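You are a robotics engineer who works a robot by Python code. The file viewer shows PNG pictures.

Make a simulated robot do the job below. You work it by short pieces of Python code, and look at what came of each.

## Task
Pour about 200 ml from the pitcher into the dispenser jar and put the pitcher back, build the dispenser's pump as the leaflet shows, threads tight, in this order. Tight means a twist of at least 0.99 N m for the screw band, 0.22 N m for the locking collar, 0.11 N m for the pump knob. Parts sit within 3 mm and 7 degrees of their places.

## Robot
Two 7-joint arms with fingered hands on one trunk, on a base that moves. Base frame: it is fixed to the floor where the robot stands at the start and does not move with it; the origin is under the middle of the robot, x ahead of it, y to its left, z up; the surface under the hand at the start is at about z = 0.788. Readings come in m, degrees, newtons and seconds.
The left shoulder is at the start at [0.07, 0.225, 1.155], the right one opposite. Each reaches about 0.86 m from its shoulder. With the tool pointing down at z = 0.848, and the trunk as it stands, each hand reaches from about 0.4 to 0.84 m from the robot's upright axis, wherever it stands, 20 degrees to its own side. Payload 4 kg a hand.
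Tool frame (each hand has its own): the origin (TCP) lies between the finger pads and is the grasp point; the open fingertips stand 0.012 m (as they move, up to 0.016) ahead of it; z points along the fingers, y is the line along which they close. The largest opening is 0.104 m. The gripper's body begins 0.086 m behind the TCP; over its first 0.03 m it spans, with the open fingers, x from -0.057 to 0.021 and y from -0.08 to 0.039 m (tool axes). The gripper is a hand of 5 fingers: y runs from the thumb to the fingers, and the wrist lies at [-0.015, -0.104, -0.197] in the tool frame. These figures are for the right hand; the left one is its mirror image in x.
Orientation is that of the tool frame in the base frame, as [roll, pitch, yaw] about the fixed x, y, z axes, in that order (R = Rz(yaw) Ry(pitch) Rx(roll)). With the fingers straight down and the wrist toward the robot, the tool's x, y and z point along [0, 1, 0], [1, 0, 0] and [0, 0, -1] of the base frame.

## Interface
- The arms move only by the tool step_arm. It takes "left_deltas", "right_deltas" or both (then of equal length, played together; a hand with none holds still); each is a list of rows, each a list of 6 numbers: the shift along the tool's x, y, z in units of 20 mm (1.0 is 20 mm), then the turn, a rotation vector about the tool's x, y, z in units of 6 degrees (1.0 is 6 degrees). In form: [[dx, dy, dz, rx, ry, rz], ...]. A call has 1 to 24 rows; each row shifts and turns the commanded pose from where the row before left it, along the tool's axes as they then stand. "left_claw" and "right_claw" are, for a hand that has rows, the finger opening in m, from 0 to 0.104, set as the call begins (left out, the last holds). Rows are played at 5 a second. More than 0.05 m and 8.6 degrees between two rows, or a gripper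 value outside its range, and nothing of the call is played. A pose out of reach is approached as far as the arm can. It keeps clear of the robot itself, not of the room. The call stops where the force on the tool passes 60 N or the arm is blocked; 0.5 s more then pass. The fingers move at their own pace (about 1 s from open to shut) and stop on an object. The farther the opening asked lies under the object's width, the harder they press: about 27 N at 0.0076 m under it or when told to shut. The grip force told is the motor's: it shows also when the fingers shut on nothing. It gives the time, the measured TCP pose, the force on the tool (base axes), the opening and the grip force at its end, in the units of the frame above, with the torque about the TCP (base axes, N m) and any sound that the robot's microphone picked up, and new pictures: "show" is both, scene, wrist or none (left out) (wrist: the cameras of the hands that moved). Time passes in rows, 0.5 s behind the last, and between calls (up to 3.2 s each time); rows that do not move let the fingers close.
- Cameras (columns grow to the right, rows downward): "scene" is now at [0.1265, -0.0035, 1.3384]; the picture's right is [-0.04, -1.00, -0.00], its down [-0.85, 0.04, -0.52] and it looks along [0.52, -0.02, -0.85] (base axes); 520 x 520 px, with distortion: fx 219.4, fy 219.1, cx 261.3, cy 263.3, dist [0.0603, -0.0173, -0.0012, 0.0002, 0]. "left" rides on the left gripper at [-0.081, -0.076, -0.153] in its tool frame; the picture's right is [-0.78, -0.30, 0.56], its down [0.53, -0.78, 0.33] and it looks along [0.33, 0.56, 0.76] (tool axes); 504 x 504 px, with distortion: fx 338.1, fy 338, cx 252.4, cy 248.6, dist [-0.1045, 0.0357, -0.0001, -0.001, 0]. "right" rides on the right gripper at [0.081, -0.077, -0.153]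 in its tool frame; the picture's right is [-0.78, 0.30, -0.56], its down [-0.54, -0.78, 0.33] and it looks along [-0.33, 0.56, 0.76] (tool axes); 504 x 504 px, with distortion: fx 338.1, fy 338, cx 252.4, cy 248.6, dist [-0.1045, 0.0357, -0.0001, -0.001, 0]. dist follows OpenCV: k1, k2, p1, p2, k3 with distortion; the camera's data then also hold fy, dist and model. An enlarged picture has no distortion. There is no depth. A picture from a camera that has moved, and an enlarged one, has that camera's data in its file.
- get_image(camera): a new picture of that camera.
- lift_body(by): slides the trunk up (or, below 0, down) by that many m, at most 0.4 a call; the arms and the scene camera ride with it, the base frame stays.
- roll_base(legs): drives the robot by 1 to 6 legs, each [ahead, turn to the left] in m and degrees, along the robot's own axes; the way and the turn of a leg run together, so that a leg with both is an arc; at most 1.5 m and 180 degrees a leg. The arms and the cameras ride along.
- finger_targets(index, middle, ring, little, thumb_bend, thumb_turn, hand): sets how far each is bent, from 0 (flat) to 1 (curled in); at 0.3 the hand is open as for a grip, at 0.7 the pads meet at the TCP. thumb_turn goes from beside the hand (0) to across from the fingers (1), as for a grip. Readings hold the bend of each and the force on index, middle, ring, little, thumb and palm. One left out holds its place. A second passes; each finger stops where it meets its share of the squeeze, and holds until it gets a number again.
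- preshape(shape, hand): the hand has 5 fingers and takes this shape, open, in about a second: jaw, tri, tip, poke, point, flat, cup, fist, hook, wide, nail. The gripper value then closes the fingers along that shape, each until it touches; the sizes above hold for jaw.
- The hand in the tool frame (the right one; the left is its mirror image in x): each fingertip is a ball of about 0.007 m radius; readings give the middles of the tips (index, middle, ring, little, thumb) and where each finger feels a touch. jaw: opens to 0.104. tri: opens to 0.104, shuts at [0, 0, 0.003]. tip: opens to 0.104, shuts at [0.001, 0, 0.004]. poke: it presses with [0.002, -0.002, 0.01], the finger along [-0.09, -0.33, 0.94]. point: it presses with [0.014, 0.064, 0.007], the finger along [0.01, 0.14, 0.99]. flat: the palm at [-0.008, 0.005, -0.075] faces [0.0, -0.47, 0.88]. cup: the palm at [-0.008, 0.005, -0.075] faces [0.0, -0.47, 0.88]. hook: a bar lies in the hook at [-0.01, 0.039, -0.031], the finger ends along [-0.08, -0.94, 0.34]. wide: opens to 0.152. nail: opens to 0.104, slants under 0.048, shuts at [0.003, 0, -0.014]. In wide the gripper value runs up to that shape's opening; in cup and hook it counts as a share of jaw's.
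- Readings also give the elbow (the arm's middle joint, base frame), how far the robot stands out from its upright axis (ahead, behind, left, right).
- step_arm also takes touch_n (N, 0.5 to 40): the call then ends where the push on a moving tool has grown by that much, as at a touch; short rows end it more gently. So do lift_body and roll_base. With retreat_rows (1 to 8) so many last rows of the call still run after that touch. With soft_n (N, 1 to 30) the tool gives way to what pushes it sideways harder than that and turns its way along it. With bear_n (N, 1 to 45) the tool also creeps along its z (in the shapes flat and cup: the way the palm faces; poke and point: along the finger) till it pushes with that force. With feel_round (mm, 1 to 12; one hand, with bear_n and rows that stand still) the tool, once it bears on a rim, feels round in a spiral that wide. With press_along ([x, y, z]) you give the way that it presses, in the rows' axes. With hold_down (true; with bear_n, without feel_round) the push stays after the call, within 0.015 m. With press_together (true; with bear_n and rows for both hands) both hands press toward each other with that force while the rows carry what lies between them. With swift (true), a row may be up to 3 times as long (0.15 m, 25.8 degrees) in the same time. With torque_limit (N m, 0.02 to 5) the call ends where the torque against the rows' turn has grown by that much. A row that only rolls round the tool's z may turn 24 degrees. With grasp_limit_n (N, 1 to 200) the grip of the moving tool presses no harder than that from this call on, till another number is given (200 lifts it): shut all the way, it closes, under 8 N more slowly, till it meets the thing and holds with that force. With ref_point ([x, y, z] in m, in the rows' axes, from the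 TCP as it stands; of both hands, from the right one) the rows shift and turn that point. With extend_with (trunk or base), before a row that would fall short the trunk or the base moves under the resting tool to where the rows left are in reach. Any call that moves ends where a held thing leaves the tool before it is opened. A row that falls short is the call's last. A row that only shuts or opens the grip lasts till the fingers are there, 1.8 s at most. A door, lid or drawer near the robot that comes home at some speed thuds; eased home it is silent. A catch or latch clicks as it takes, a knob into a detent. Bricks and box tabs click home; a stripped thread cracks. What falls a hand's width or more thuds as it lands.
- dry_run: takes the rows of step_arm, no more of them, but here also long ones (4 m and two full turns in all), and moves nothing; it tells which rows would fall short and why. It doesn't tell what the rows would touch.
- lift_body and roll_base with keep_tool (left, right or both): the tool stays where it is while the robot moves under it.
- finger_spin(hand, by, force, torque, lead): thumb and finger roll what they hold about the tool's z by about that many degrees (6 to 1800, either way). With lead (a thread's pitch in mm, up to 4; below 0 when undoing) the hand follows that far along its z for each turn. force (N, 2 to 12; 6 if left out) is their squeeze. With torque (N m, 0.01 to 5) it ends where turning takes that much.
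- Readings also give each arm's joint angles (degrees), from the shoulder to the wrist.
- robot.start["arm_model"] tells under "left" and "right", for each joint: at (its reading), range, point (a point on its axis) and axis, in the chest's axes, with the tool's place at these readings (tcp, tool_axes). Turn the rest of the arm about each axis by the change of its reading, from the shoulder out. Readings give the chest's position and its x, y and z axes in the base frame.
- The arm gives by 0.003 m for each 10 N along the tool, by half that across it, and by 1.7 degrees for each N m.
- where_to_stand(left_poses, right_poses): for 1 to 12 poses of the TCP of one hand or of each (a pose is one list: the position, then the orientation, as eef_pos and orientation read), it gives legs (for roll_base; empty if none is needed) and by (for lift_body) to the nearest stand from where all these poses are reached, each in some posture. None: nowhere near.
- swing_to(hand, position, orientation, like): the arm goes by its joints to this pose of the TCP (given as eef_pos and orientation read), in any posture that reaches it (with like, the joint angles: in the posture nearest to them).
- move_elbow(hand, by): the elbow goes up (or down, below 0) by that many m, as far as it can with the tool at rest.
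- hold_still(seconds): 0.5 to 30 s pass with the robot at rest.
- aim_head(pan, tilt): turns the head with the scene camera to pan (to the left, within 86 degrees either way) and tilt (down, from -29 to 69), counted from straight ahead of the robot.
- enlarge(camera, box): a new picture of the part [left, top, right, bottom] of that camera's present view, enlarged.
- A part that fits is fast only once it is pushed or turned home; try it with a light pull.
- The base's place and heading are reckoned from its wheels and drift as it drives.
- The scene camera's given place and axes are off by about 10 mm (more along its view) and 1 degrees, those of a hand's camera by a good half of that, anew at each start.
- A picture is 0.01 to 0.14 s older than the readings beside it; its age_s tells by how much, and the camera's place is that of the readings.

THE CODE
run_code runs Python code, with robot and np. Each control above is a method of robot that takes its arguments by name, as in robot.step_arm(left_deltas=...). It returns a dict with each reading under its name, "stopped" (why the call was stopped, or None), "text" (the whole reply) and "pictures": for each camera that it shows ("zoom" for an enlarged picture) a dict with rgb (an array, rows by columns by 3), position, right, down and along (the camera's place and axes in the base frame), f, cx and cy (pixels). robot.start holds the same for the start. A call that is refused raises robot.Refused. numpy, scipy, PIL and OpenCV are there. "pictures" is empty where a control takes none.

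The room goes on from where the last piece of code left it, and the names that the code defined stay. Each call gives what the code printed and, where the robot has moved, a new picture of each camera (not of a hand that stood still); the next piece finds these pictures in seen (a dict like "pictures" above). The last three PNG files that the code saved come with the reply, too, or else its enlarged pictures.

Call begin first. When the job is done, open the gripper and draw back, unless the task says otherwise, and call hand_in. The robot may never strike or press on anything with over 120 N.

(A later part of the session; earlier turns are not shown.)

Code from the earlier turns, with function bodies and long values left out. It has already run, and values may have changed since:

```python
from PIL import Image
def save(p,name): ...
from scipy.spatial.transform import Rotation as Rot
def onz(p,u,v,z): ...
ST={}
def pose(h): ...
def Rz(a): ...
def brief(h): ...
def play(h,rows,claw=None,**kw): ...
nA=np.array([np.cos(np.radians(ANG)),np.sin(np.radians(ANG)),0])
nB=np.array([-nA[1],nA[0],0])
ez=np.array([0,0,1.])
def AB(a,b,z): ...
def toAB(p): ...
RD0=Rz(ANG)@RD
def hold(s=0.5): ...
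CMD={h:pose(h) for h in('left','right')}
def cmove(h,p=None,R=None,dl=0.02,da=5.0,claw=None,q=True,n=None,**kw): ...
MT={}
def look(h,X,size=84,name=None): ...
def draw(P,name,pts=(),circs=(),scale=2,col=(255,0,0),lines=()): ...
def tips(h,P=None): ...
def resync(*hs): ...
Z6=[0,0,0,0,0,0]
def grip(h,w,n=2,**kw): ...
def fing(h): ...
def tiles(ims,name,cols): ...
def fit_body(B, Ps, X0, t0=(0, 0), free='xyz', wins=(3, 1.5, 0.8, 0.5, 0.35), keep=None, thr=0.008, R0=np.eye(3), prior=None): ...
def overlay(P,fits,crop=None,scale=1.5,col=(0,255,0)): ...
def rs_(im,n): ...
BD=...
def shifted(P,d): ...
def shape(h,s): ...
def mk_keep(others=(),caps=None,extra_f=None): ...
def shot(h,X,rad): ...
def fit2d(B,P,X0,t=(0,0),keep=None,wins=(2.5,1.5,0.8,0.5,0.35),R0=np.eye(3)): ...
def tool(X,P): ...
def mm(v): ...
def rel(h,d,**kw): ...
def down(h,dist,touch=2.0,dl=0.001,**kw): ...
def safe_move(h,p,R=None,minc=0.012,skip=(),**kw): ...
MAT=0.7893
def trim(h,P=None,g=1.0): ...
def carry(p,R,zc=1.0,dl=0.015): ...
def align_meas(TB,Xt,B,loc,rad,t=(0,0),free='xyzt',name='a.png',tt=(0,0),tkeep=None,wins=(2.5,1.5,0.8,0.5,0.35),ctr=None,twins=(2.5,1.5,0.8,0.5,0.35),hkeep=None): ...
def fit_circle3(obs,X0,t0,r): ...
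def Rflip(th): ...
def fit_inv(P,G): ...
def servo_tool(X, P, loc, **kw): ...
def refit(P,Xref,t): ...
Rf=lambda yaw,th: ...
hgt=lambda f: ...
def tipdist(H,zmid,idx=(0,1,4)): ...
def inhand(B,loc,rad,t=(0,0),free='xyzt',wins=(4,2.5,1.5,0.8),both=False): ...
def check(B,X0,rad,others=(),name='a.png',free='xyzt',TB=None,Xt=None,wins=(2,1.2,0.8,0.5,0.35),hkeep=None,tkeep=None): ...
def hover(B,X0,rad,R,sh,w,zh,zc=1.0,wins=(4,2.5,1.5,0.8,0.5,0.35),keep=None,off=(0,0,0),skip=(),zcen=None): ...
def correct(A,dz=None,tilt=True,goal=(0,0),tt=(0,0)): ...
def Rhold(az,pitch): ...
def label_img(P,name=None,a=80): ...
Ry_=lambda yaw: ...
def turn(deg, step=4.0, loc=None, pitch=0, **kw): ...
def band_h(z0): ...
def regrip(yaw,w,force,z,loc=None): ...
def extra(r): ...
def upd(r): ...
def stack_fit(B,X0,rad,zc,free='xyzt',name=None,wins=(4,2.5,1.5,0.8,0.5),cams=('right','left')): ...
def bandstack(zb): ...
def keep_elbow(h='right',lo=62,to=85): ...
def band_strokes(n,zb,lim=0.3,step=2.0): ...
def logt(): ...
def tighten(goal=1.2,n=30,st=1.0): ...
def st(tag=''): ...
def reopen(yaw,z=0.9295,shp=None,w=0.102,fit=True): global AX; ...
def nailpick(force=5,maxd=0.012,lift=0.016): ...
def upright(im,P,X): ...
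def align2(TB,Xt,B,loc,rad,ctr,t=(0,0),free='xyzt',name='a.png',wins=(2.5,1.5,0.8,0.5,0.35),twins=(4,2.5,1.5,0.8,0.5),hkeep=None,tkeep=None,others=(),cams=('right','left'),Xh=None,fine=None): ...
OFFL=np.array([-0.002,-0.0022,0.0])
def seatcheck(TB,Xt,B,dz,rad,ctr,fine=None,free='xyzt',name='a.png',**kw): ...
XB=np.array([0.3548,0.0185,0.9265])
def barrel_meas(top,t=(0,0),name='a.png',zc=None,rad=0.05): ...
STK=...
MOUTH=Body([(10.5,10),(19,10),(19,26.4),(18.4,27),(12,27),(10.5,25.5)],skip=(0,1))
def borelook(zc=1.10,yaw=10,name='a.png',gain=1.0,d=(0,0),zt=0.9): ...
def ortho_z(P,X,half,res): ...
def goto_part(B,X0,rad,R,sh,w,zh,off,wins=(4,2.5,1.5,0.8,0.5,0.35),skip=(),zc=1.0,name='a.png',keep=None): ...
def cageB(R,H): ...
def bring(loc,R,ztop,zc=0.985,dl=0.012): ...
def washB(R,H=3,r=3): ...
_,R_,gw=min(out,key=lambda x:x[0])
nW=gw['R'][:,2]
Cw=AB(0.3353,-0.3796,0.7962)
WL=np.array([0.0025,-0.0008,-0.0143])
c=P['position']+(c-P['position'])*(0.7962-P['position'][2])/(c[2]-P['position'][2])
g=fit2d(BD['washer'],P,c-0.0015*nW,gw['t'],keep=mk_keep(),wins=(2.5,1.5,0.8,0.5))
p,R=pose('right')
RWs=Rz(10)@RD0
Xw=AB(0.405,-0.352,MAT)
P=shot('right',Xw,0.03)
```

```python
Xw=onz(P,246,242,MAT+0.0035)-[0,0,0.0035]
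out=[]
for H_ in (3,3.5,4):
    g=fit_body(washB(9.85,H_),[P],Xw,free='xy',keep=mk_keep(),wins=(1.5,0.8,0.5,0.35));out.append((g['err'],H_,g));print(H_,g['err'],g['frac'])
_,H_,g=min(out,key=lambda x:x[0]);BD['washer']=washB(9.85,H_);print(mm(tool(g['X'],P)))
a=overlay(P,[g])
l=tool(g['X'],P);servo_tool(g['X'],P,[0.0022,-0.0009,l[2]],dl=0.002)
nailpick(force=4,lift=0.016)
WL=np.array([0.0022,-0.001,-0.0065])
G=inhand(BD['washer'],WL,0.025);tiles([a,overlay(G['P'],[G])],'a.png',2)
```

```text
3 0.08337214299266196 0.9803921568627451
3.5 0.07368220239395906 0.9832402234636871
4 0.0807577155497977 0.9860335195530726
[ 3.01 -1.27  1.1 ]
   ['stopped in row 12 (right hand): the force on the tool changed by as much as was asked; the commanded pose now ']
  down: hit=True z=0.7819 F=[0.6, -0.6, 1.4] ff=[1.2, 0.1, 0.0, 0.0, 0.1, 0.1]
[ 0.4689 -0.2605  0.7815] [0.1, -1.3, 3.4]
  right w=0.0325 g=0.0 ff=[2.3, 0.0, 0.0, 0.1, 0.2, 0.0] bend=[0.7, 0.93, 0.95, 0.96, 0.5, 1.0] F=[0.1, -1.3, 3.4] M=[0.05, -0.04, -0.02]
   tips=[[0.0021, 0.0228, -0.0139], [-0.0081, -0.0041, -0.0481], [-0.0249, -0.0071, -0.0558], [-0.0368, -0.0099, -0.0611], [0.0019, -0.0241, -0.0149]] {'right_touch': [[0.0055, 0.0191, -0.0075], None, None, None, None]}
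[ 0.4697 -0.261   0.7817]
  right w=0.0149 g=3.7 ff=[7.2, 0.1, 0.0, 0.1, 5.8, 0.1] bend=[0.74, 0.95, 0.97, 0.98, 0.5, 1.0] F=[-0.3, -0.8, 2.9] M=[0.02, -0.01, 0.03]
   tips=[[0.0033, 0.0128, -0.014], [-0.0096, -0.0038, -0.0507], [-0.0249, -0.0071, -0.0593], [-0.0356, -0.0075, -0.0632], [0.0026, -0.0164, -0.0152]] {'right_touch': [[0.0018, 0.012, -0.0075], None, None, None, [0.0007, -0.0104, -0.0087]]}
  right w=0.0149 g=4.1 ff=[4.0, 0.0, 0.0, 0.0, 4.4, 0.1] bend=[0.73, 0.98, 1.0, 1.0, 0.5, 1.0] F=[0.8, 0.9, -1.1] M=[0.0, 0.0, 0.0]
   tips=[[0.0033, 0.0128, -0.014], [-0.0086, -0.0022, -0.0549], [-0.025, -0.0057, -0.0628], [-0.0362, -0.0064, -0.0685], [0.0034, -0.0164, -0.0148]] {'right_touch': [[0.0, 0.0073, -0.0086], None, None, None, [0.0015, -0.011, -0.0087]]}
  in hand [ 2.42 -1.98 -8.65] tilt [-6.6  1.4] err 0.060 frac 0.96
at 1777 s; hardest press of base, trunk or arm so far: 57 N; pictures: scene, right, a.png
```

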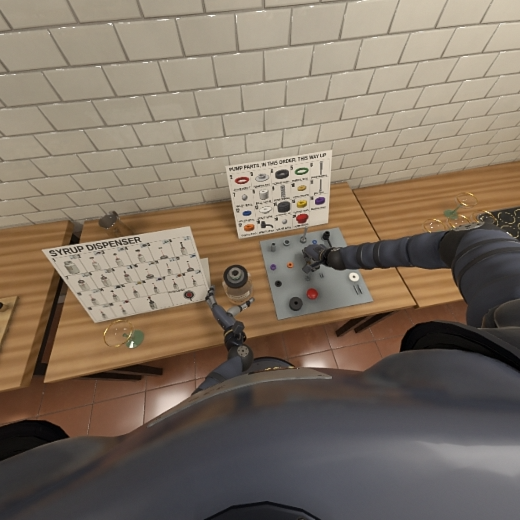

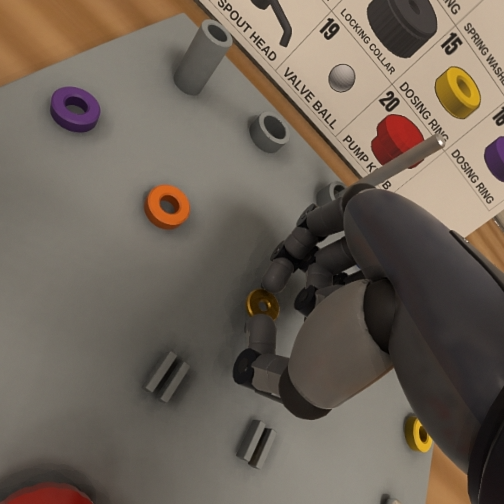

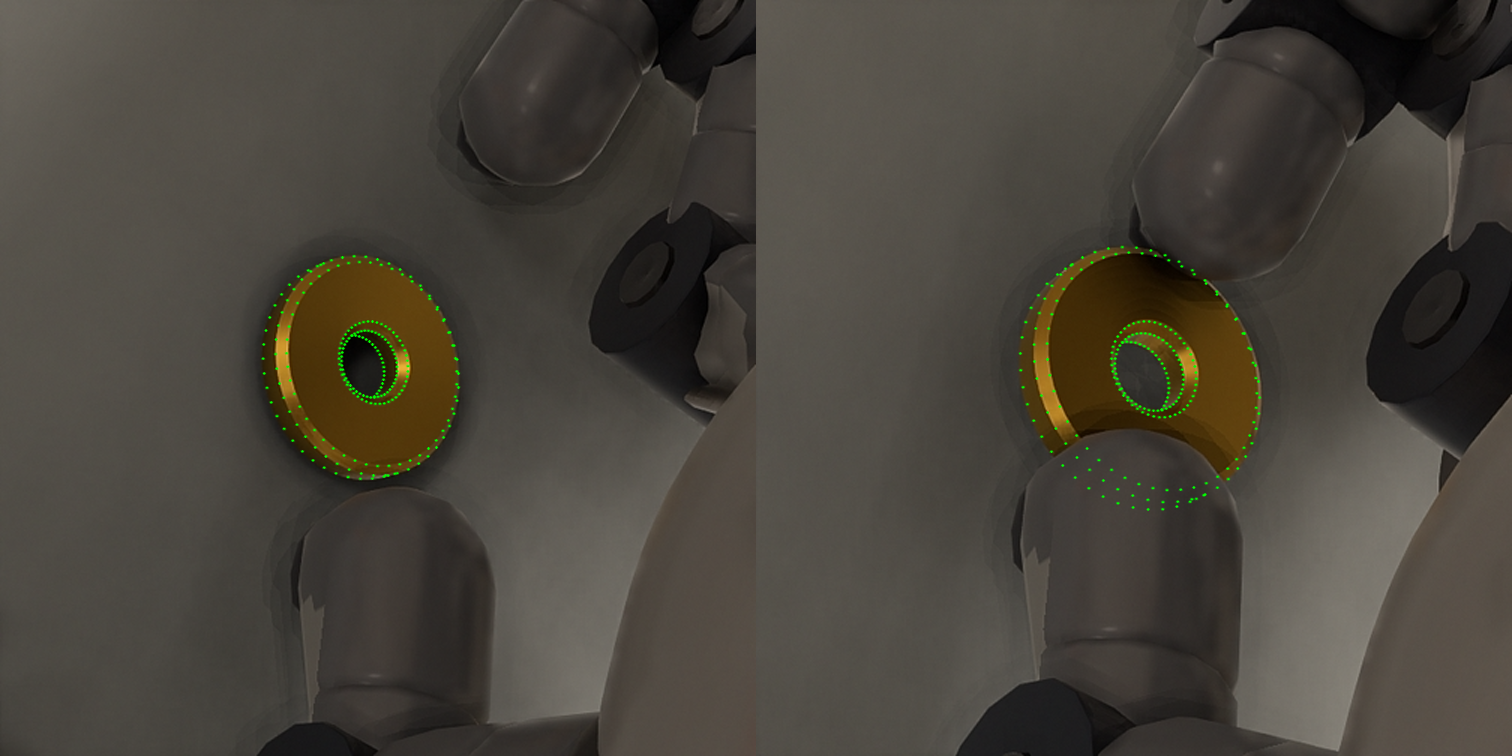

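```python
WL=G['loc'].copy();RJ=Rz(35)@RD0
bring(WL,RJ,XB[2]+0.027+0.008)
A=align2(STK,XB,BD['washer'],WL,0.045,0.02,fine=MOUTH,t=Rz(25)[:2,:2]@G['t'])
correct(A,dz=0.0315)
A=align2(STK,XB,BD['washer'],A['loc'],0.045,0.02,fine=MOUTH,name='b.png')
```

```text
right w=0.0141 g=4.3 ff=[3.3, 0.0, 0.0, 0.1, 3.8, 0.1] bend=[0.74, 0.98, 1.0, 1.0, 0.5, 1.0] F=[-0.2, 0.1, -0.1] M=[0.02, 0.01, 0.0]
   tips=[[0.0033, 0.0128, -0.014], [-0.0086, -0.0022, -0.0549], [-0.025, -0.0057, -0.0628], [-0.0362, -0.0064, -0.0685], [0.0018, -0.0169, -0.0136]] {'right_touch': [[-0.0002, 0.0078, -0.0079], None, None, None, [0.0011, -0.011, -0.008]]}
  target [0.3541 0.0174 0.9296] L-R [-2.44 -1.21 -1.96] fine [array([ 0.01, -0.  ,  0.01]), array([0.01, 0.  , 0.02])] err [(0.07, 0.92), (0.08, 0.83)] 
  held-target mm [ 2.91  0.28 32.79] tilt [-7.3 -6.2] res [0.01 0.01] err 0.10 frac 0.84 loc [ 2.97 -2.58 -8.41]
  target [0.3538 0.0176 0.9293] L-R [-2.78 -1.57 -1.33] fine [array([-0.01, -0.04, -0.01]), array([ 0.32, -0.16,  0.66])] err [(0.07, 0.94), (0.08, 0.79)] 
  held-target mm [ 0.46  0.08 31.54] tilt [ 0.1 -0.3] res [0.05 0.05] err 0.09 frac 0.79 loc [ 3.11 -2.73 -8.59]
at 1792 s; hardest press of base, trunk or arm so far: 57 N; pictures: scene, right, a.png, b.png
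```

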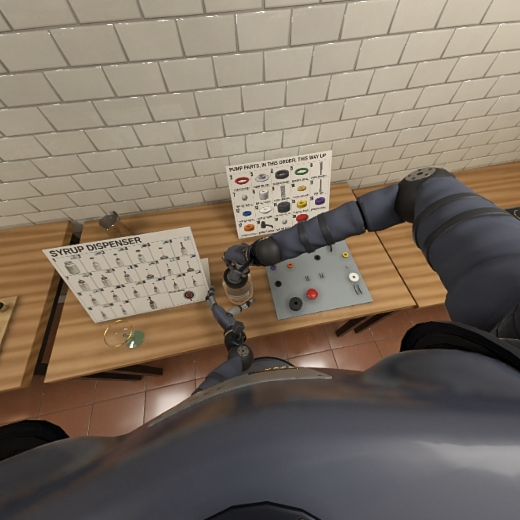

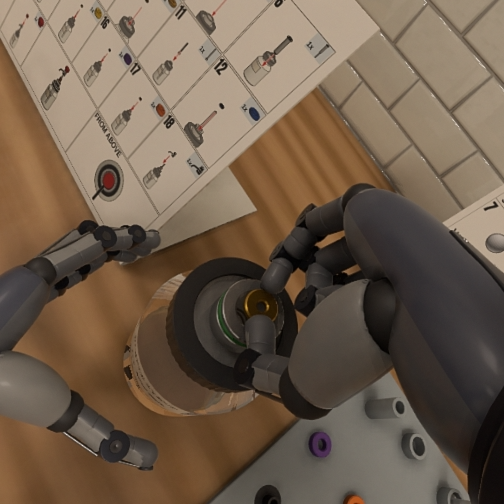

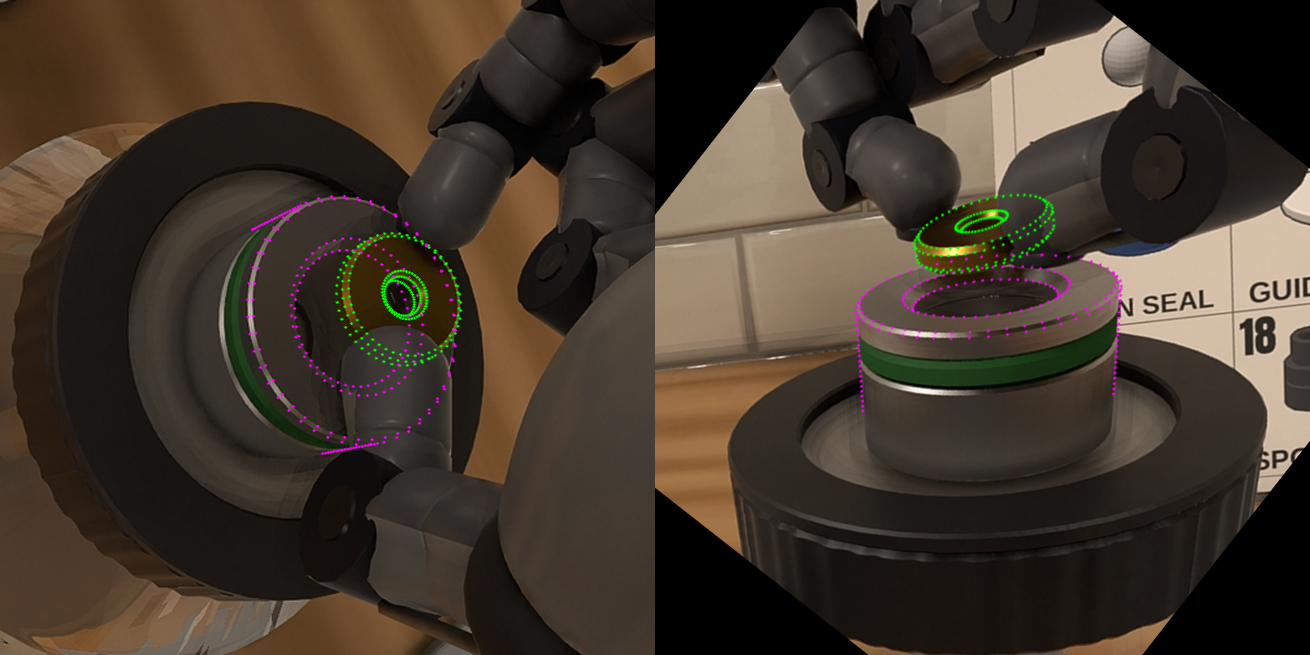

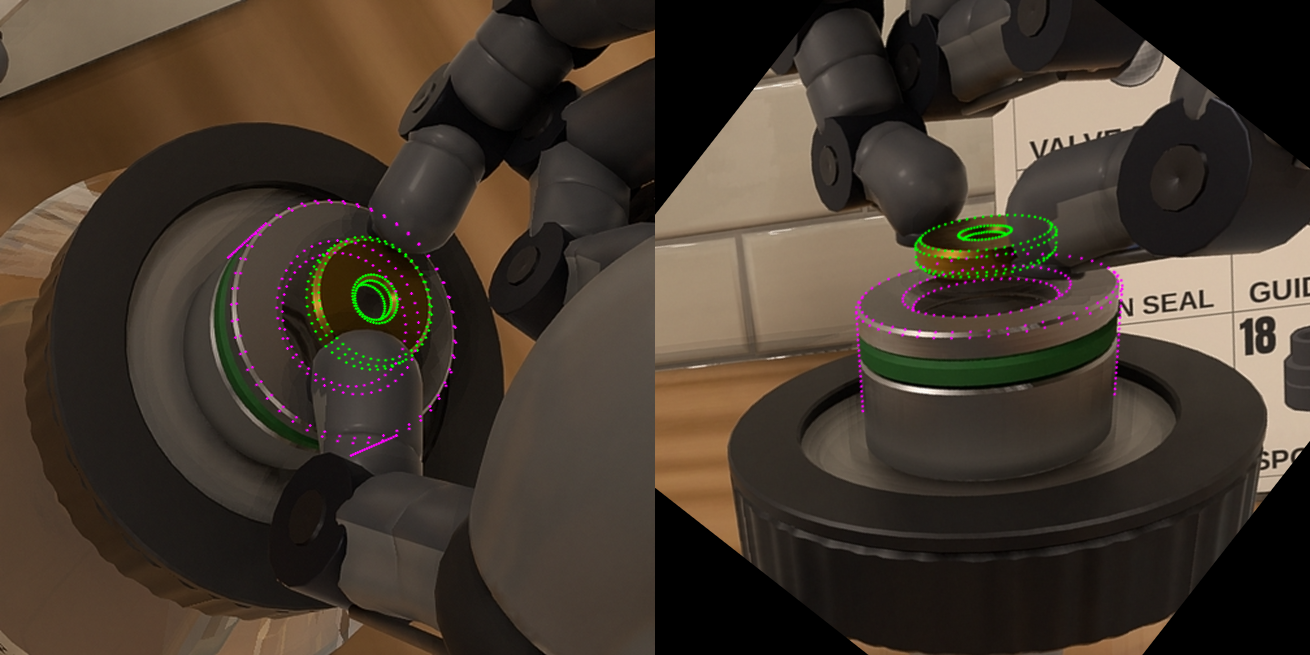

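```python
correct(A,tilt=False)
hit=down('right',0.0045,touch=1.0,dl=0.0005);fing('right')
A=align2(STK,XB,BD['washer'],A['loc'],0.045,0.02,fine=MOUTH,name='b.png')
```

```text
down: hit=False z=0.9484 F=[0.4, 0.1, 0.6] ff=[4.0, 0.0, 0.0, 0.0, 4.9, 0.1]
  right w=0.0134 g=4.6 ff=[4.0, 0.0, 0.0, 0.0, 4.9, 0.1] bend=[0.73, 0.98, 1.0, 1.0, 0.5, 1.0] F=[0.4, 0.1, 0.6] M=[0.01, -0.02, -0.02]
   tips=[[0.003, 0.013, -0.0128], [-0.0086, -0.0022, -0.0549], [-0.025, -0.0057, -0.0628], [-0.0362, -0.0064, -0.0685], [0.0027, -0.0167, -0.0147]] {'right_touch': [[0.0001, 0.0083, -0.0075], None, None, None, [0.0005, -0.011, -0.0094]]}
  target [0.3537 0.0184 0.9295] L-R [-0.92 -1.98 -2.95] fine [array([ 0.01, -0.01,  0.  ]), array([ 0.12, -0.54,  0.14])] err [(0.09, 0.92), (0.14, 0.53)] 
  held-target mm [ 0.56  0.94 26.18] tilt [-0.   3.3] res [0.07 0.07] err 0.13 frac 0.76 loc [ 2.63 -1.64 -7.66]
at 1795 s; hardest press of base, trunk or arm so far: 57 N; pictures: scene, right, b.png
```

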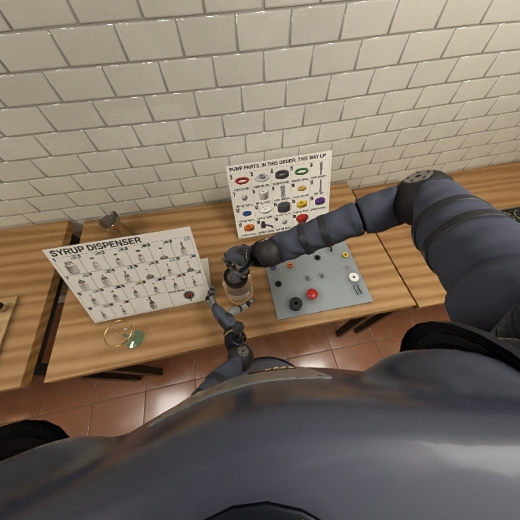

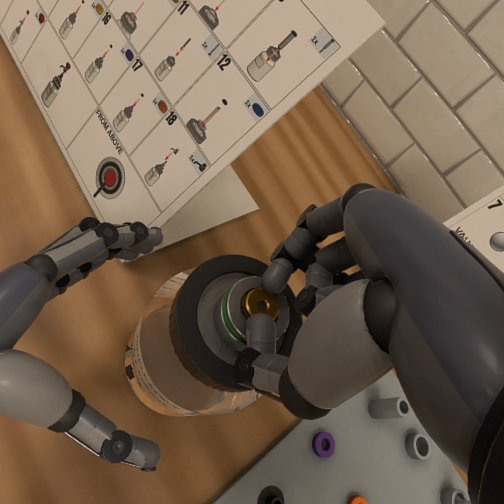

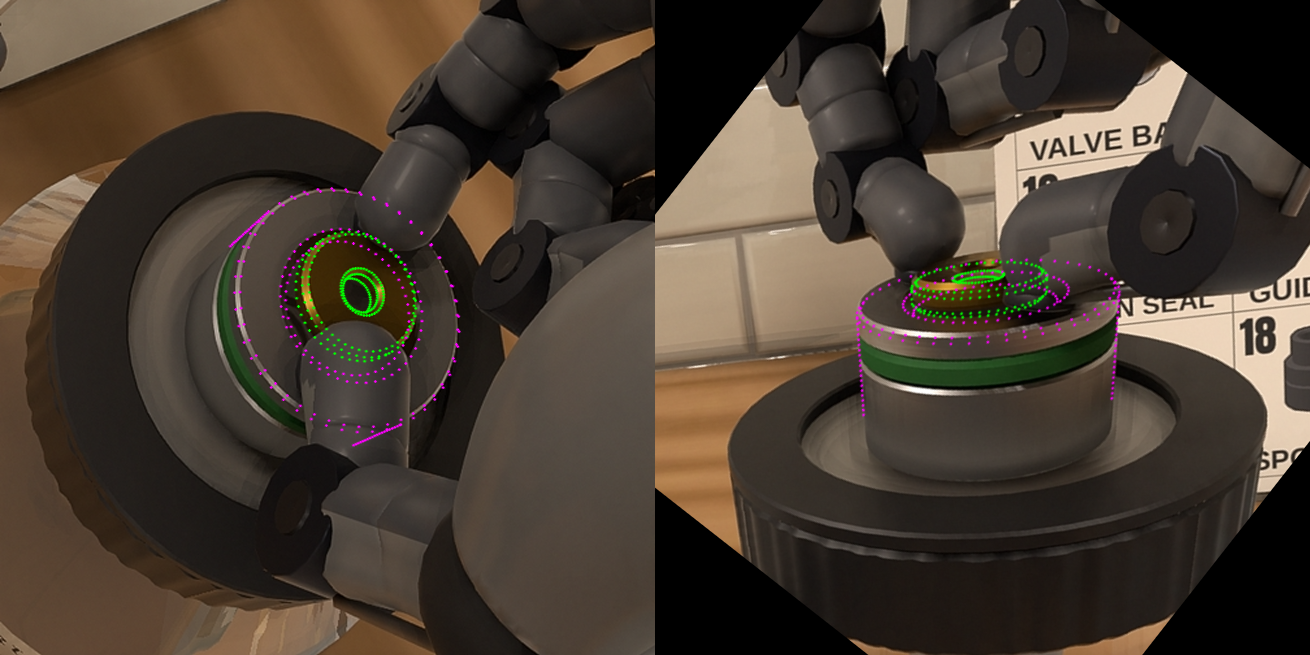

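```python
rel('right',[-0.0003,-0.0005,0.0002],dl=0.001)
r=grip('right',0.03,3);hold(1.0)
P2=look('left',XB+[0,0,0.028],100,'b.png')
rel('right',[0,0,0.02],dl=0.005)
P=borelook(1.135,d=(0.0,0.0))
```

```text
right w=0.031 g=0.1 ff=[0.0, 0.1, 0.1, 0.0, 0.5, 0.1] bend=[0.7, 0.93, 0.95, 0.96, 0.5, 1.0] F=[-0.3, -0.6, 0.5] M=[-0.02, -0.03, 0.01]
   tips=[[0.0014, 0.0232, -0.0127], [-0.009, -0.004, -0.0467], [-0.0237, -0.0069, -0.0556], [-0.0372, -0.0091, -0.0625], [0.0021, -0.0231, -0.015]] {'right_touch': [None, None, None, None, [-0.0022, -0.0197, -0.0078]]}
[0.0048 0.0008]
at 1804 s; hardest press of base, trunk or arm so far: 57 N; pictures: scene, right, b.png, a.png
```

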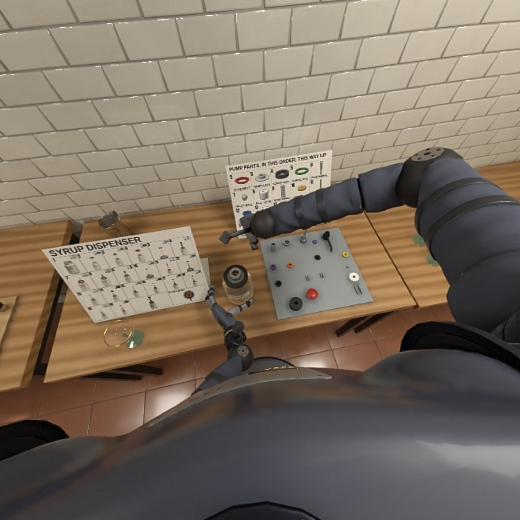

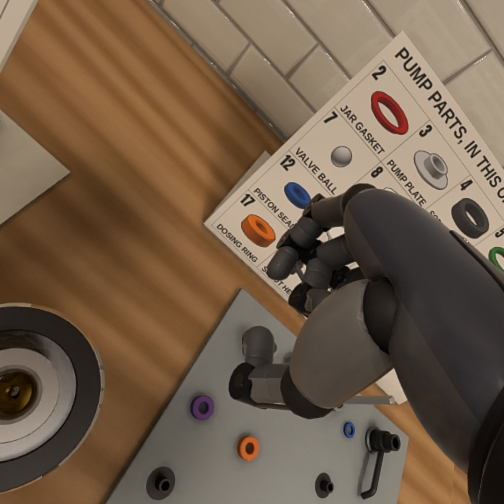

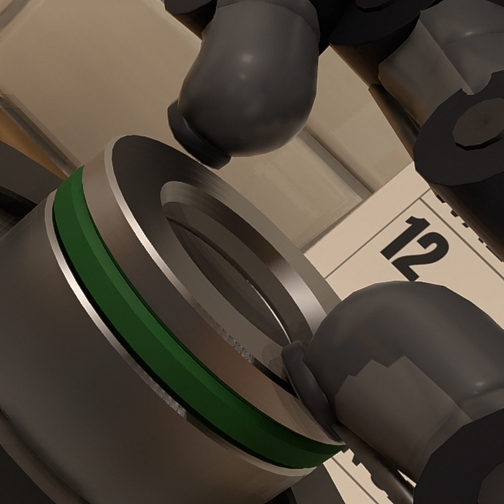

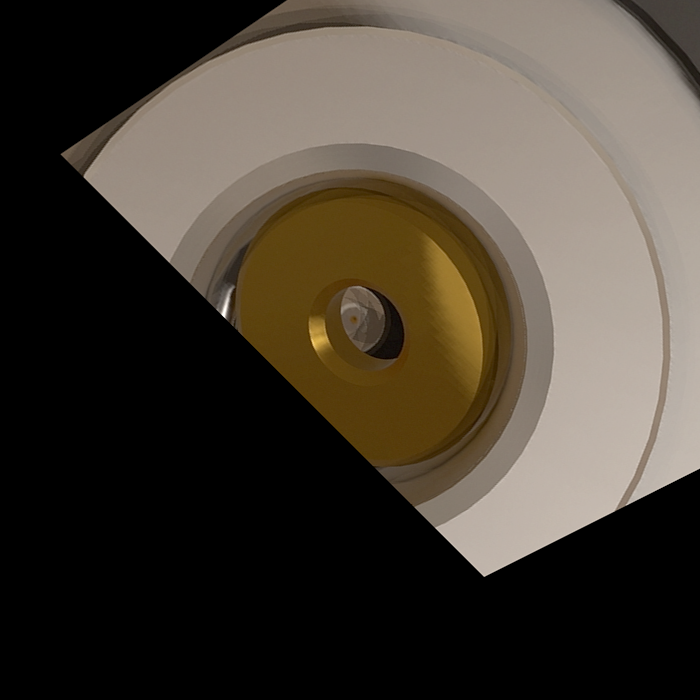

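```python
def bore_pic(zc,d,yaw=10,tilt=12):
    R=Rz(yaw)@RD0;R=R@Rot.from_rotvec(np.radians(tilt)*np.array([0.86,0.51,0])).as_matrix()
    p=np.r_[XB[:2]+np.array(d),zc]-R@MT['right'][0];safe_move('right',p,R,minc=0.0,dl=0.01);hold()
    P=shot('right',XB+[0,0,0.02],0.024);g=fit2d(MOUTH,P,XB,wins=(4,2.5,1.5,0.8,0.5));g=fit_body(MOUTH,[P],g['X'],free='xy',wins=(1.2,0.8,0.5,0.35));Q=shifted(P,XB-g['X']);Q['caps']=[];return Q,g
resync('right')
Q1,g1=bore_pic(1.10,(0,0));Q2,g2=bore_pic(1.10,(0.03,-0.03))
print(g1['err'],g1['frac'],g2['err'],g2['frac'],Q1['position'],Q2['position'])
tiles([np.clip(255*(ortho_z(Q,XB+[0,0,0.027],0.021,0.00006)/255.)**0.7,0,255).astype(np.uint8) for Q in (Q1,Q2)],'a.png',2)
```

```text
0.03078446901909891 0.9722222222222222 0.08411509502473892 0.38109756097560976 [0.3532 0.0199 1.0991] [ 0.3837 -0.0104  1.0998]
at 1809 s; hardest press of base, trunk or arm so far: 57 N; pictures: scene, right, a.png
```

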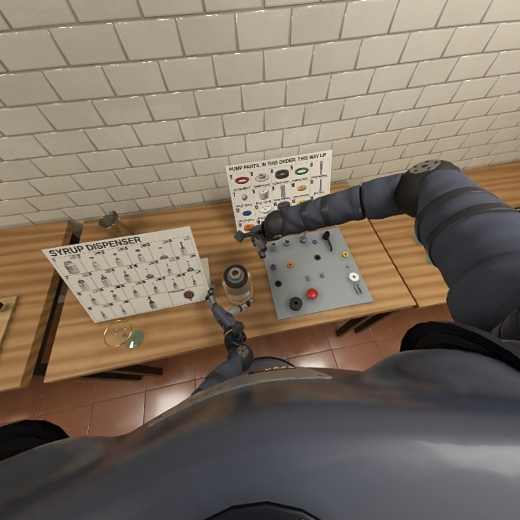

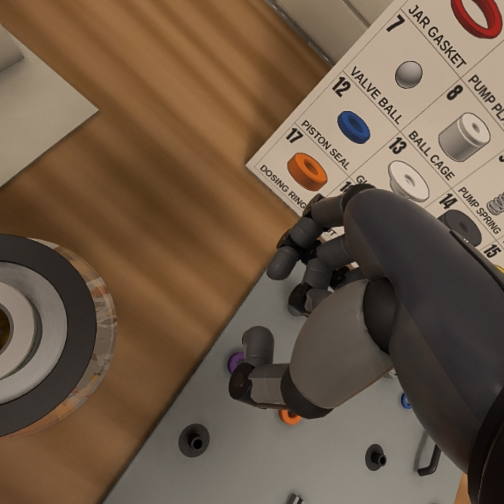

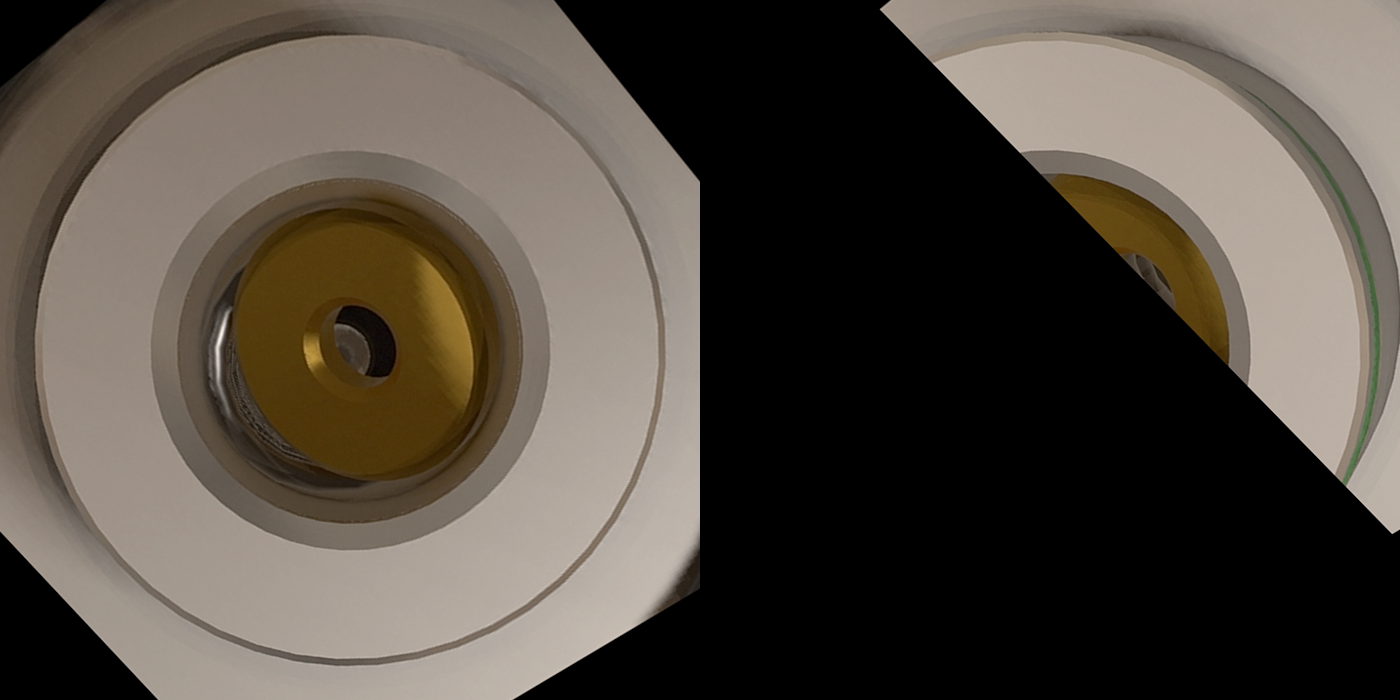

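```python
u0=(-0.5*nA+0.85*nB);u0/=np.linalg.norm(u0);rv=np.cross(ez,u0)*np.radians(30)
def inbore(W,L,P):
    C=P['position'];s=(XB[2]+0.0255-W[:,2])/(C[2]-W[:,2]);Y=W+(C-W)*s[:,None];return np.linalg.norm(Y[:,:2]-XB[:2],axis=1)<0.0101
gw=fit_body(BD['washer'],[Q1],np.r_[XB[:2],0.928]-0.0015*u0,rv[:2],free='xyzt',keep=inbore,wins=(1.2,0.8,0.5,0.35,0.25))
nW=gw['R'][:,2];uL=np.r_[nW[:2],0]/np.linalg.norm(nW[:2]);print(mm(gw['X']-XB),np.degrees(np.arccos(nW[2])),np.degrees(np.arctan2(uL@nB,uL@nA)),gw['err'],gw['frac'])
Image.fromarray(overlay(Q1,[gw],scale=1.6)).save('b.png')
cmove('right',np.r_[CMD['right'][0][:2],1.0],Rz(20)@RD0,dl=0.01)
shape('right','point');hold();fing('right')
dF=np.array([0.01,0.14,0.99]);dF/=np.linalg.norm(dF);ax=np.cross(dF,ez);RP=Rz(20)@RD0@Rot.from_rotvec(ax/np.linalg.norm(ax)*np.arccos(dF[2])).as_matrix();print(RP@dF)
TP=np.array(ST['right_fingertips'][0]);print(TP)
safe_move('right',np.r_[XB[:2],1.0]-RP@TP,RP,minc=0.0,dl=0.012)
cmove('right',np.r_[XB[:2],XB[2]+0.027+0.012]-RP@TP,RP,dl=0.005);hold();brief('right')
Ps=[shot(h,XB+[0,0,0.04],0.05) for h in('right','left')]
tiles([draw(Ps[0],None,[tips('right',Ps[0])[0]],[(XB+[0,0,0.027],0.019)],scale=1.3),upright(draw(Ps[1],None,[tips('right')[0]+OFFL],[(XB+OFFL+[0,0,0.027],0.019)],scale=1.3),Ps[1],XB)],'a.png',2)
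```

```text
[ 0.92 -0.97  3.43] 24.41514695203792 122.19076463741608 0.11344683763870325 0.7555555555555555
  right w=0.0 g=0.1 ff=[0.0, 0.0, 0.0, 0.0, 0.1, 0.1] bend=[0.29, 1.0, 1.0, 1.0, 0.99, 0.86] F=[-0.1, -0.4, -0.2] M=[0.03, -0.01, -0.01]
   tips=[[0.0141, 0.0634, 0.0002], [-0.0099, -0.0071, -0.0562], [-0.0244, -0.0099, -0.0631], [-0.0366, -0.0097, -0.0678], [0.0178, 0.0307, -0.0274]] {}
[-0. -0. -1.]
[0.0141 0.0634 0.0002]
right: t=1817.9 p=[ 0.3062 -0.0281  0.9736] o=[-172.1, 0.6, 121.6] F=[-0.2, 0.2, 0.4] M=[0.0, -0.03, 0.01] w=0.0 g=0.1 ff=[0.0, 0.0, 0.1, 0.0, 0.0, 0.0] q=[70.6, 25.0, -115.3, 113.7, 26.9, -66.8, 91.2] el=[0.3336, -0.3528, 1.308]
at 1818 s; hardest press of base, trunk or arm so far: 57 N; pictures: scene, right, b.png, a.png
```

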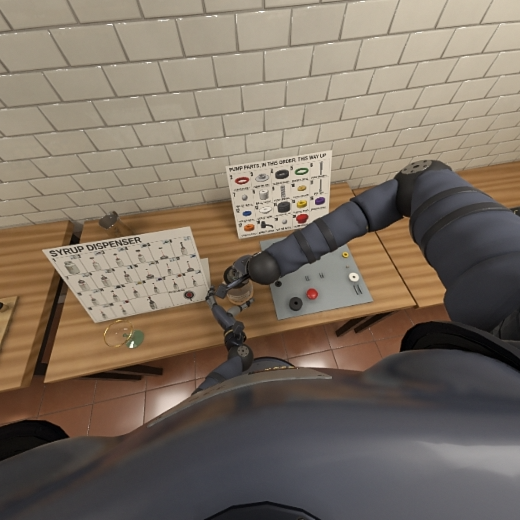

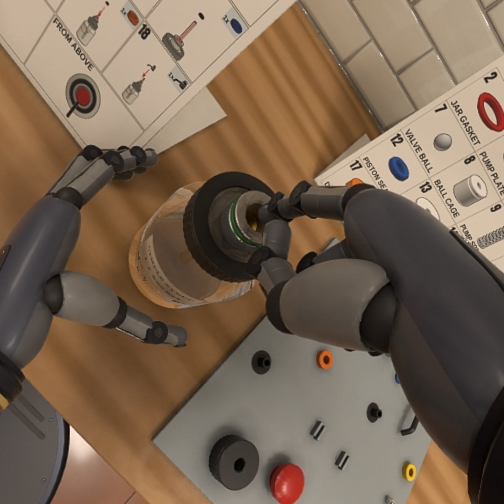

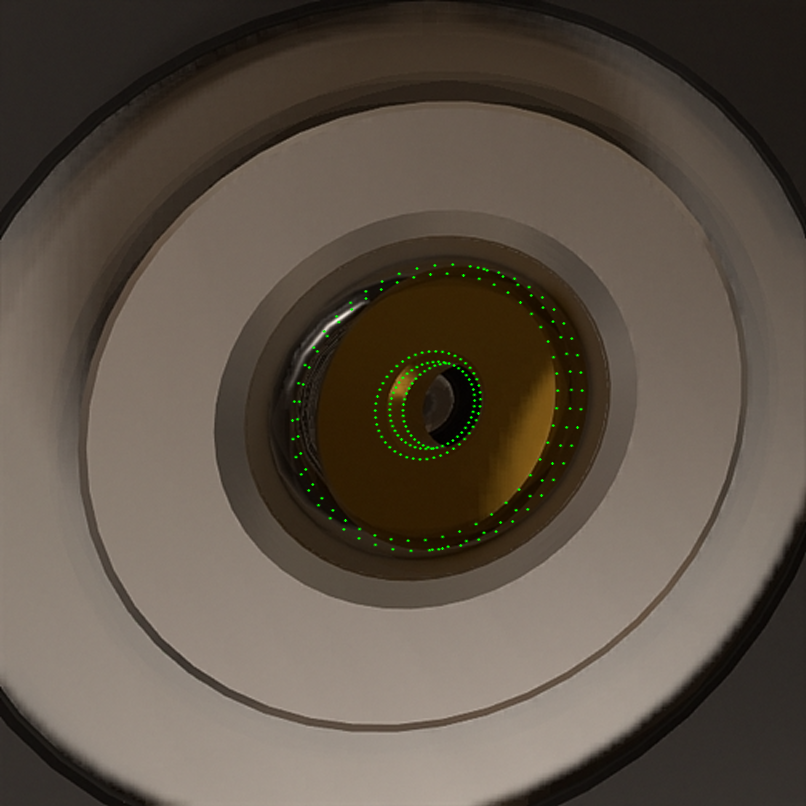

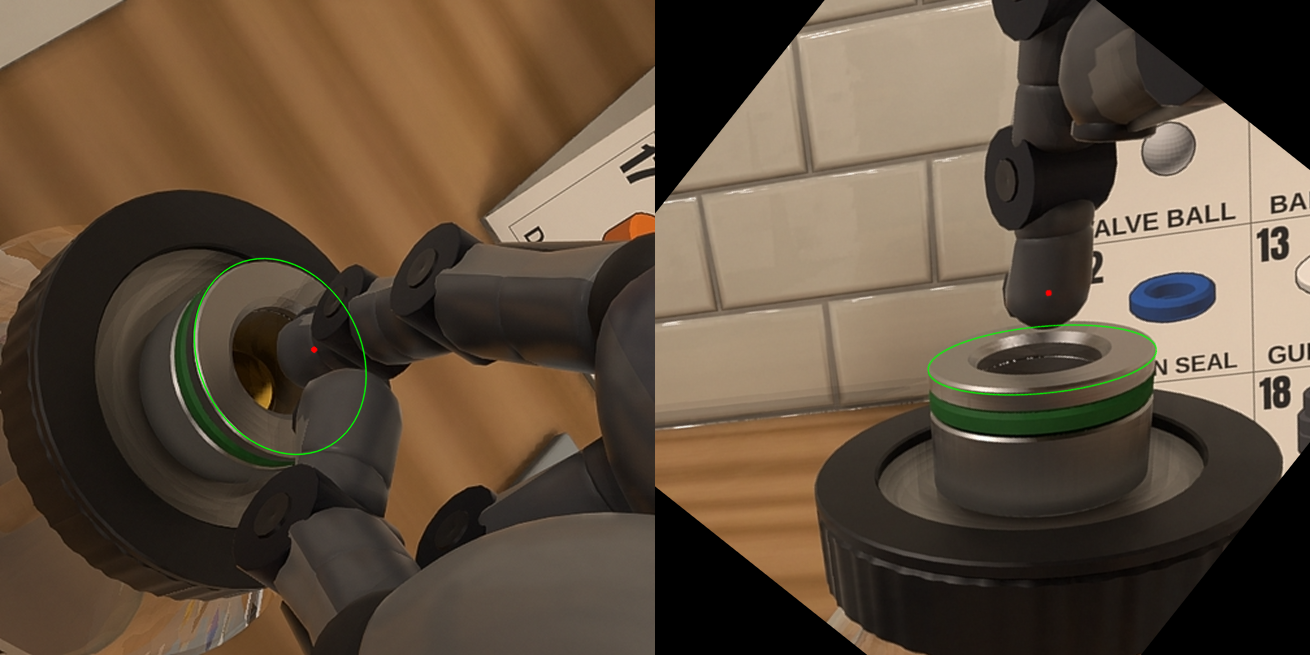

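```python
def tipinfo():
    t=tips('right')[0];p,R=pose('right');tc=ST.get('right_touch',[None])
    c=None if not tc or tc[0] is None else mm(p+R@np.array(tc[0])-XB)
    print('  tip',mm(t-XB),'touch',c,'ff',ST['right_finger forces'],'F',ST['right_wrist_force'],'bend',ST['right_bend'][0])
tipinfo()
t=tips('right')[0];rel('right',np.r_[XB[:2]-0.0012*uL[:2]-t[:2],0],dl=0.001);tipinfo()
for i in range(12):
    hit=down('right',0.002,touch=1.5,dl=0.001);tipinfo()
    if hit or ST['right_finger forces'][0]>0.4: break
look('left',XB+[0,0,0.035],120,'a.png');
```

```text
tip [-2.48 -1.78 38.04] touch None ff [0.0, 0.0, 0.1, 0.0, 0.0, 0.0] F [-0.2, 0.2, 0.4] bend 0.29
  tip [ 2.72 -0.08 38.34] touch None ff [0.1, 0.1, 0.0, 0.1, 0.0, 0.0] F [0.3, -0.5, -0.5] bend 0.29
  down: hit=False z=0.9715 F=[-0.2, -0.2, 0.2] ff=[0.0, 0.0, 0.0, 0.0, 0.0, 0.0]
  tip [ 3.02  0.02 35.94] touch None ff [0.0, 0.0, 0.0, 0.0, 0.0, 0.0] F [-0.2, -0.2, 0.2] bend 0.29
  down: hit=False z=0.9705 F=[-0.3, -0.3, 0.5] ff=[0.0, 0.0, 0.0, 0.0, 0.1, 0.0]
  tip [ 2.02 -0.38 34.94] touch None ff [0.0, 0.0, 0.0, 0.0, 0.1, 0.0] F [-0.3, -0.3, 0.5] bend 0.29
  down: hit=False z=0.9681 F=[-0.4, 0.8, 0.2] ff=[0.0, 0.0, 0.1, 0.0, 0.0, 0.1]
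  tip [ 1.02 -0.08 32.54] touch None ff [0.0, 0.0, 0.1, 0.0, 0.0, 0.1] F [-0.4, 0.8, 0.2] bend 0.29
  down: hit=False z=0.9671 F=[0.1, 0.5, 0.3] ff=[0.0, 0.0, 0.1, 0.0, 0.0, 0.1]
  tip [ 1.12 -1.58 31.54] touch None ff [0.0, 0.0, 0.1, 0.0, 0.0, 0.1] F [0.1, 0.5, 0.3] bend 0.29
  down: hit=False z=0.9647 F=[-0.1, 0.7, 0.4] ff=[0.1, 0.1, 0.0, 0.1, 0.1, 0.0]
  tip [ 2.32 -0.68 29.14] touch None ff [0.1, 0.1, 0.0, 0.1, 0.1, 0.0] F [-0.1, 0.7, 0.4] bend 0.29
  down: hit=False z=0.9634 F=[1.6, -0.4, 0.3] ff=[0.0, 0.0, 0.1, 0.0, 0.0, 0.0]
  tip [ 2.12 -1.28 27.84] touch None ff [0.0, 0.0, 0.1, 0.0, 0.0, 0.0] F [1.6, -0.4, 0.3] bend 0.29
  down: hit=False z=0.9602 F=[-0.2, -0.4, 0.1] ff=[0.1, 0.0, 0.0, 0.1, 0.0, 0.1]
  tip [ 1.82  0.02 24.64] touch None ff [0.1, 0.0, 0.0, 0.1, 0.0, 0.1] F [-0.2, -0.4, 0.1] bend 0.29
  down: hit=False z=0.9593 F=[-0.3, 0.2, 0.3] ff=[0.0, 0.1, 0.0, 0.0, 0.0, 0.0]
  tip [ 1.72 -2.28 23.74] touch None ff [0.0, 0.1, 0.0, 0.0, 0.0, 0.0] F [-0.3, 0.2, 0.3] bend 0.29
  down: hit=False z=0.9566 F=[0.5, 1.3, -0.2] ff=[0.0, 0.0, 0.0, 0.1, 0.1, 0.1]
  tip [ 1.02 -0.88 21.04] touch None ff [0.0, 0.0, 0.0, 0.1, 0.1, 0.1] F [0.5, 1.3, -0.2] bend 0.29
  down: hit=False z=0.9548 F=[0.8, 0.3, -0.3] ff=[0.1, 0.0, 0.1, 0.1, 0.0, 0.1]
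  tip [ 0.62  0.72 19.24] touch None ff [0.1, 0.0, 0.1, 0.1, 0.0, 0.1] F [0.8, 0.3, -0.3] bend 0.29
  down: hit=False z=0.9526 F=[0.4, 0.2, 0.9] ff=[0.0, 0.1, 0.0, 0.1, 0.0, 0.0]
  tip [ 2.72 -0.88 17.04] touch None ff [0.0, 0.1, 0.0, 0.1, 0.0, 0.0] F [0.4, 0.2, 0.9] bend 0.29
  down: hit=False z=0.9496 F=[-0.1, -0.3, 0.3] ff=[0.0, 0.1, 0.0, 0.0, 0.1, 0.0]
  tip [ 2.52 -1.08 14.04] touch None ff [0.0, 0.1, 0.0, 0.0, 0.1, 0.0] F [-0.1, -0.3, 0.3] bend 0.29
at 1828 s; hardest press of base, trunk or arm so far: 57 N; pictures: scene, right, a.png
```

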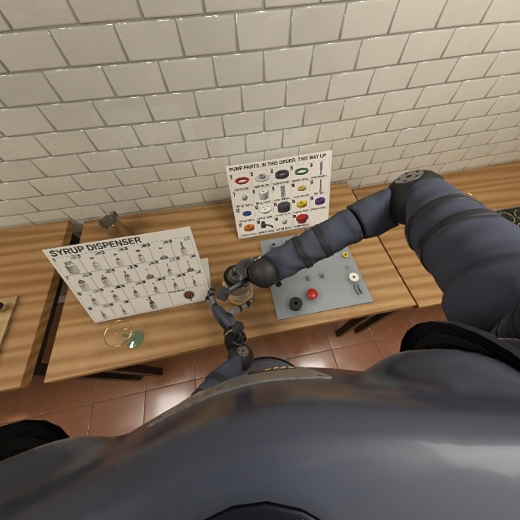

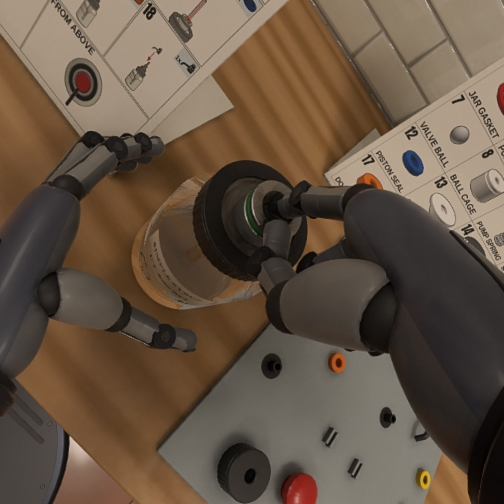

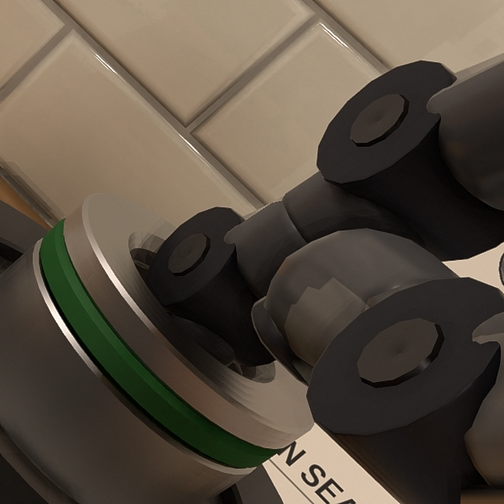

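```python
for i in range(10):
    hit=down('right',0.001,touch=3,dl=0.0005);tipinfo()
    if hit or ST['right_finger forces'][0]>1.0: break
hold();print(ST['right_mean force']);tipinfo()
```

```text
down: hit=False z=0.9486 F=[0.5, 0.2, 0.1] ff=[0.7, 0.0, 0.0, 0.0, 0.0, 0.0]
  tip [ 1.77  0.32 13.26] touch [7.66 0.6  8.15] ff [0.7, 0.0, 0.0, 0.0, 0.0, 0.0] F [0.5, 0.2, 0.1] bend 0.29
  down: hit=False z=0.9478 F=[-0.4, -0.1, 0.4] ff=[0.0, 0.0, 0.0, 0.0, 0.1, 0.1]
  tip [ 0.28 -1.93 12.39] touch None ff [0.0, 0.0, 0.0, 0.0, 0.1, 0.1] F [-0.4, -0.1, 0.4] bend 0.29
  down: hit=False z=0.9477 F=[0.7, -0.5, 0.1] ff=[0.1, 0.0, 0.1, 0.0, 0.0, 0.1]
  tip [ 0.38 -1.83 12.29] touch None ff [0.1, 0.0, 0.1, 0.0, 0.0, 0.1] F [0.7, -0.5, 0.1] bend 0.29
  down: hit=False z=0.9469 F=[-0.5, 0.6, -0.3] ff=[0.0, 0.0, 0.1, 0.0, 0.0, 0.1]
  tip [ 1.58 -1.53 11.49] touch None ff [0.0, 0.0, 0.1, 0.0, 0.0, 0.1] F [-0.5, 0.6, -0.3] bend 0.29
  down: hit=False z=0.9455 F=[0.3, 0.5, 0.9] ff=[0.0, 0.0, 0.0, 0.0, 0.0, 0.0]
  tip [ 2.68 -2.03 10.09] touch None ff [0.0, 0.0, 0.0, 0.0, 0.0, 0.0] F [0.3, 0.5, 0.9] bend 0.29
  down: hit=False z=0.9453 F=[-0.4, 0.3, 0.5] ff=[0.3, 0.1, 0.0, 0.0, 0.0, 0.0]
  tip [ 2.88 -1.33  9.89] touch None ff [0.3, 0.1, 0.0, 0.0, 0.0, 0.0] F [-0.4, 0.3, 0.5] bend 0.29
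  down: hit=False z=0.9449 F=[-0.8, -0.7, 1.6] ff=[1.6, 0.0, 0.0, 0.1, 0.0, 0.0]
  tip [ 2.93 -0.12  9.97] touch [5.46 3.02 4.5 ] ff [1.6, 0.0, 0.0, 0.1, 0.0, 0.0] F [-0.8, -0.7, 1.6] bend 0.28
[0.0, 0.32, 1.81]
  tip [ 3.23 -0.22  8.67] touch [5.53 2.67 3.04] ff [1.6, 0.1, 0.0, 0.1, 0.0, 0.1] F [0.0, -0.5, 1.4] bend 0.29
at 1833 s; hardest press of base, trunk or arm so far: 57 N; pictures: scene, right
```

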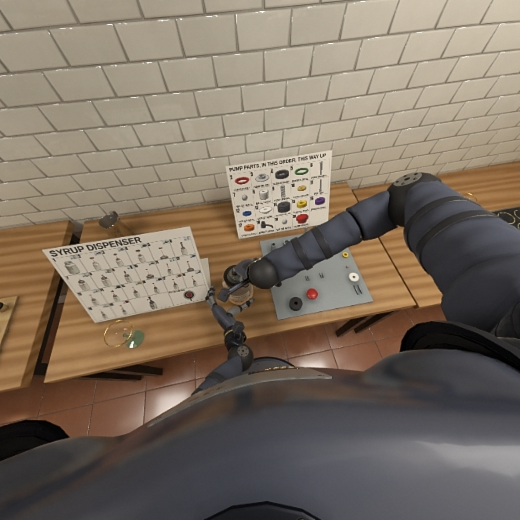

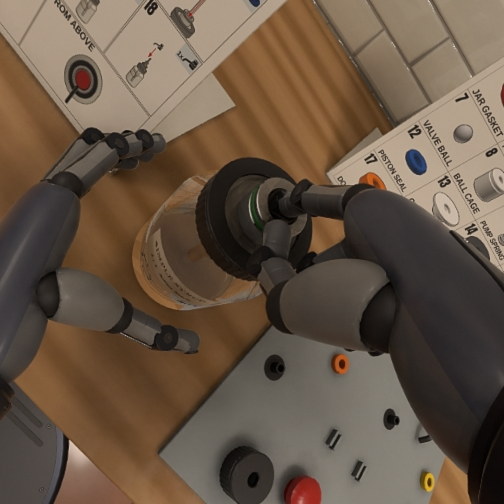

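```python
rel('right',[0,0,-0.0006],dl=0.0005);hold();tipinfo()
r=rel('right',[0,0,0.032],dl=0.002,touch_n=4);tipinfo()
rel('right',[0,0,0.02],dl=0.005)
cmove('right',np.r_[AB(0.40,-0.15,0)[:2],1.0],Rz(10)@RD0,dl=0.012);shape('right','tri');play('right',[Z6],claw=0.03)
Q1,g1=bore_pic(1.10,(0,0))
gw=fit_body(BD['washer'],[Q1],np.r_[XB[:2],0.925],(0,0),free='xyzt',keep=inbore,wins=(1.2,0.8,0.5,0.35,0.25));print(mm(gw['X']-XB),np.degrees(gw['t']),gw['err'],gw['frac'])
tiles([np.clip(255*(ortho_z(Q1,XB+[0,0,0.027],0.021,0.00006)/255.)**0.7,0,255).astype(np.uint8),overlay(Q1,[gw],scale=1.4)],'a.png',2)
```

```text
tip [ 3.16 -0.3   8.6 ] touch [6.88 3.35 3.39] ff [4.2, 0.0, 0.1, 0.0, 0.0, 0.1] F [-0.1, 0.7, 3.2] bend 0.28
  tip [-0.48 -0.78 39.18] touch None ff [0.1, 0.1, 0.1, 0.1, 0.0, 0.0] F [0.7, -0.2, -0.6] bend 0.29
[ 0.25 -0.34 -0.9 ] [0.2337 1.4749] 0.06416267363392698 0.9885386819484241
at 1848 s; hardest press of base, trunk or arm so far: 57 N; pictures: scene, right, a.png
```

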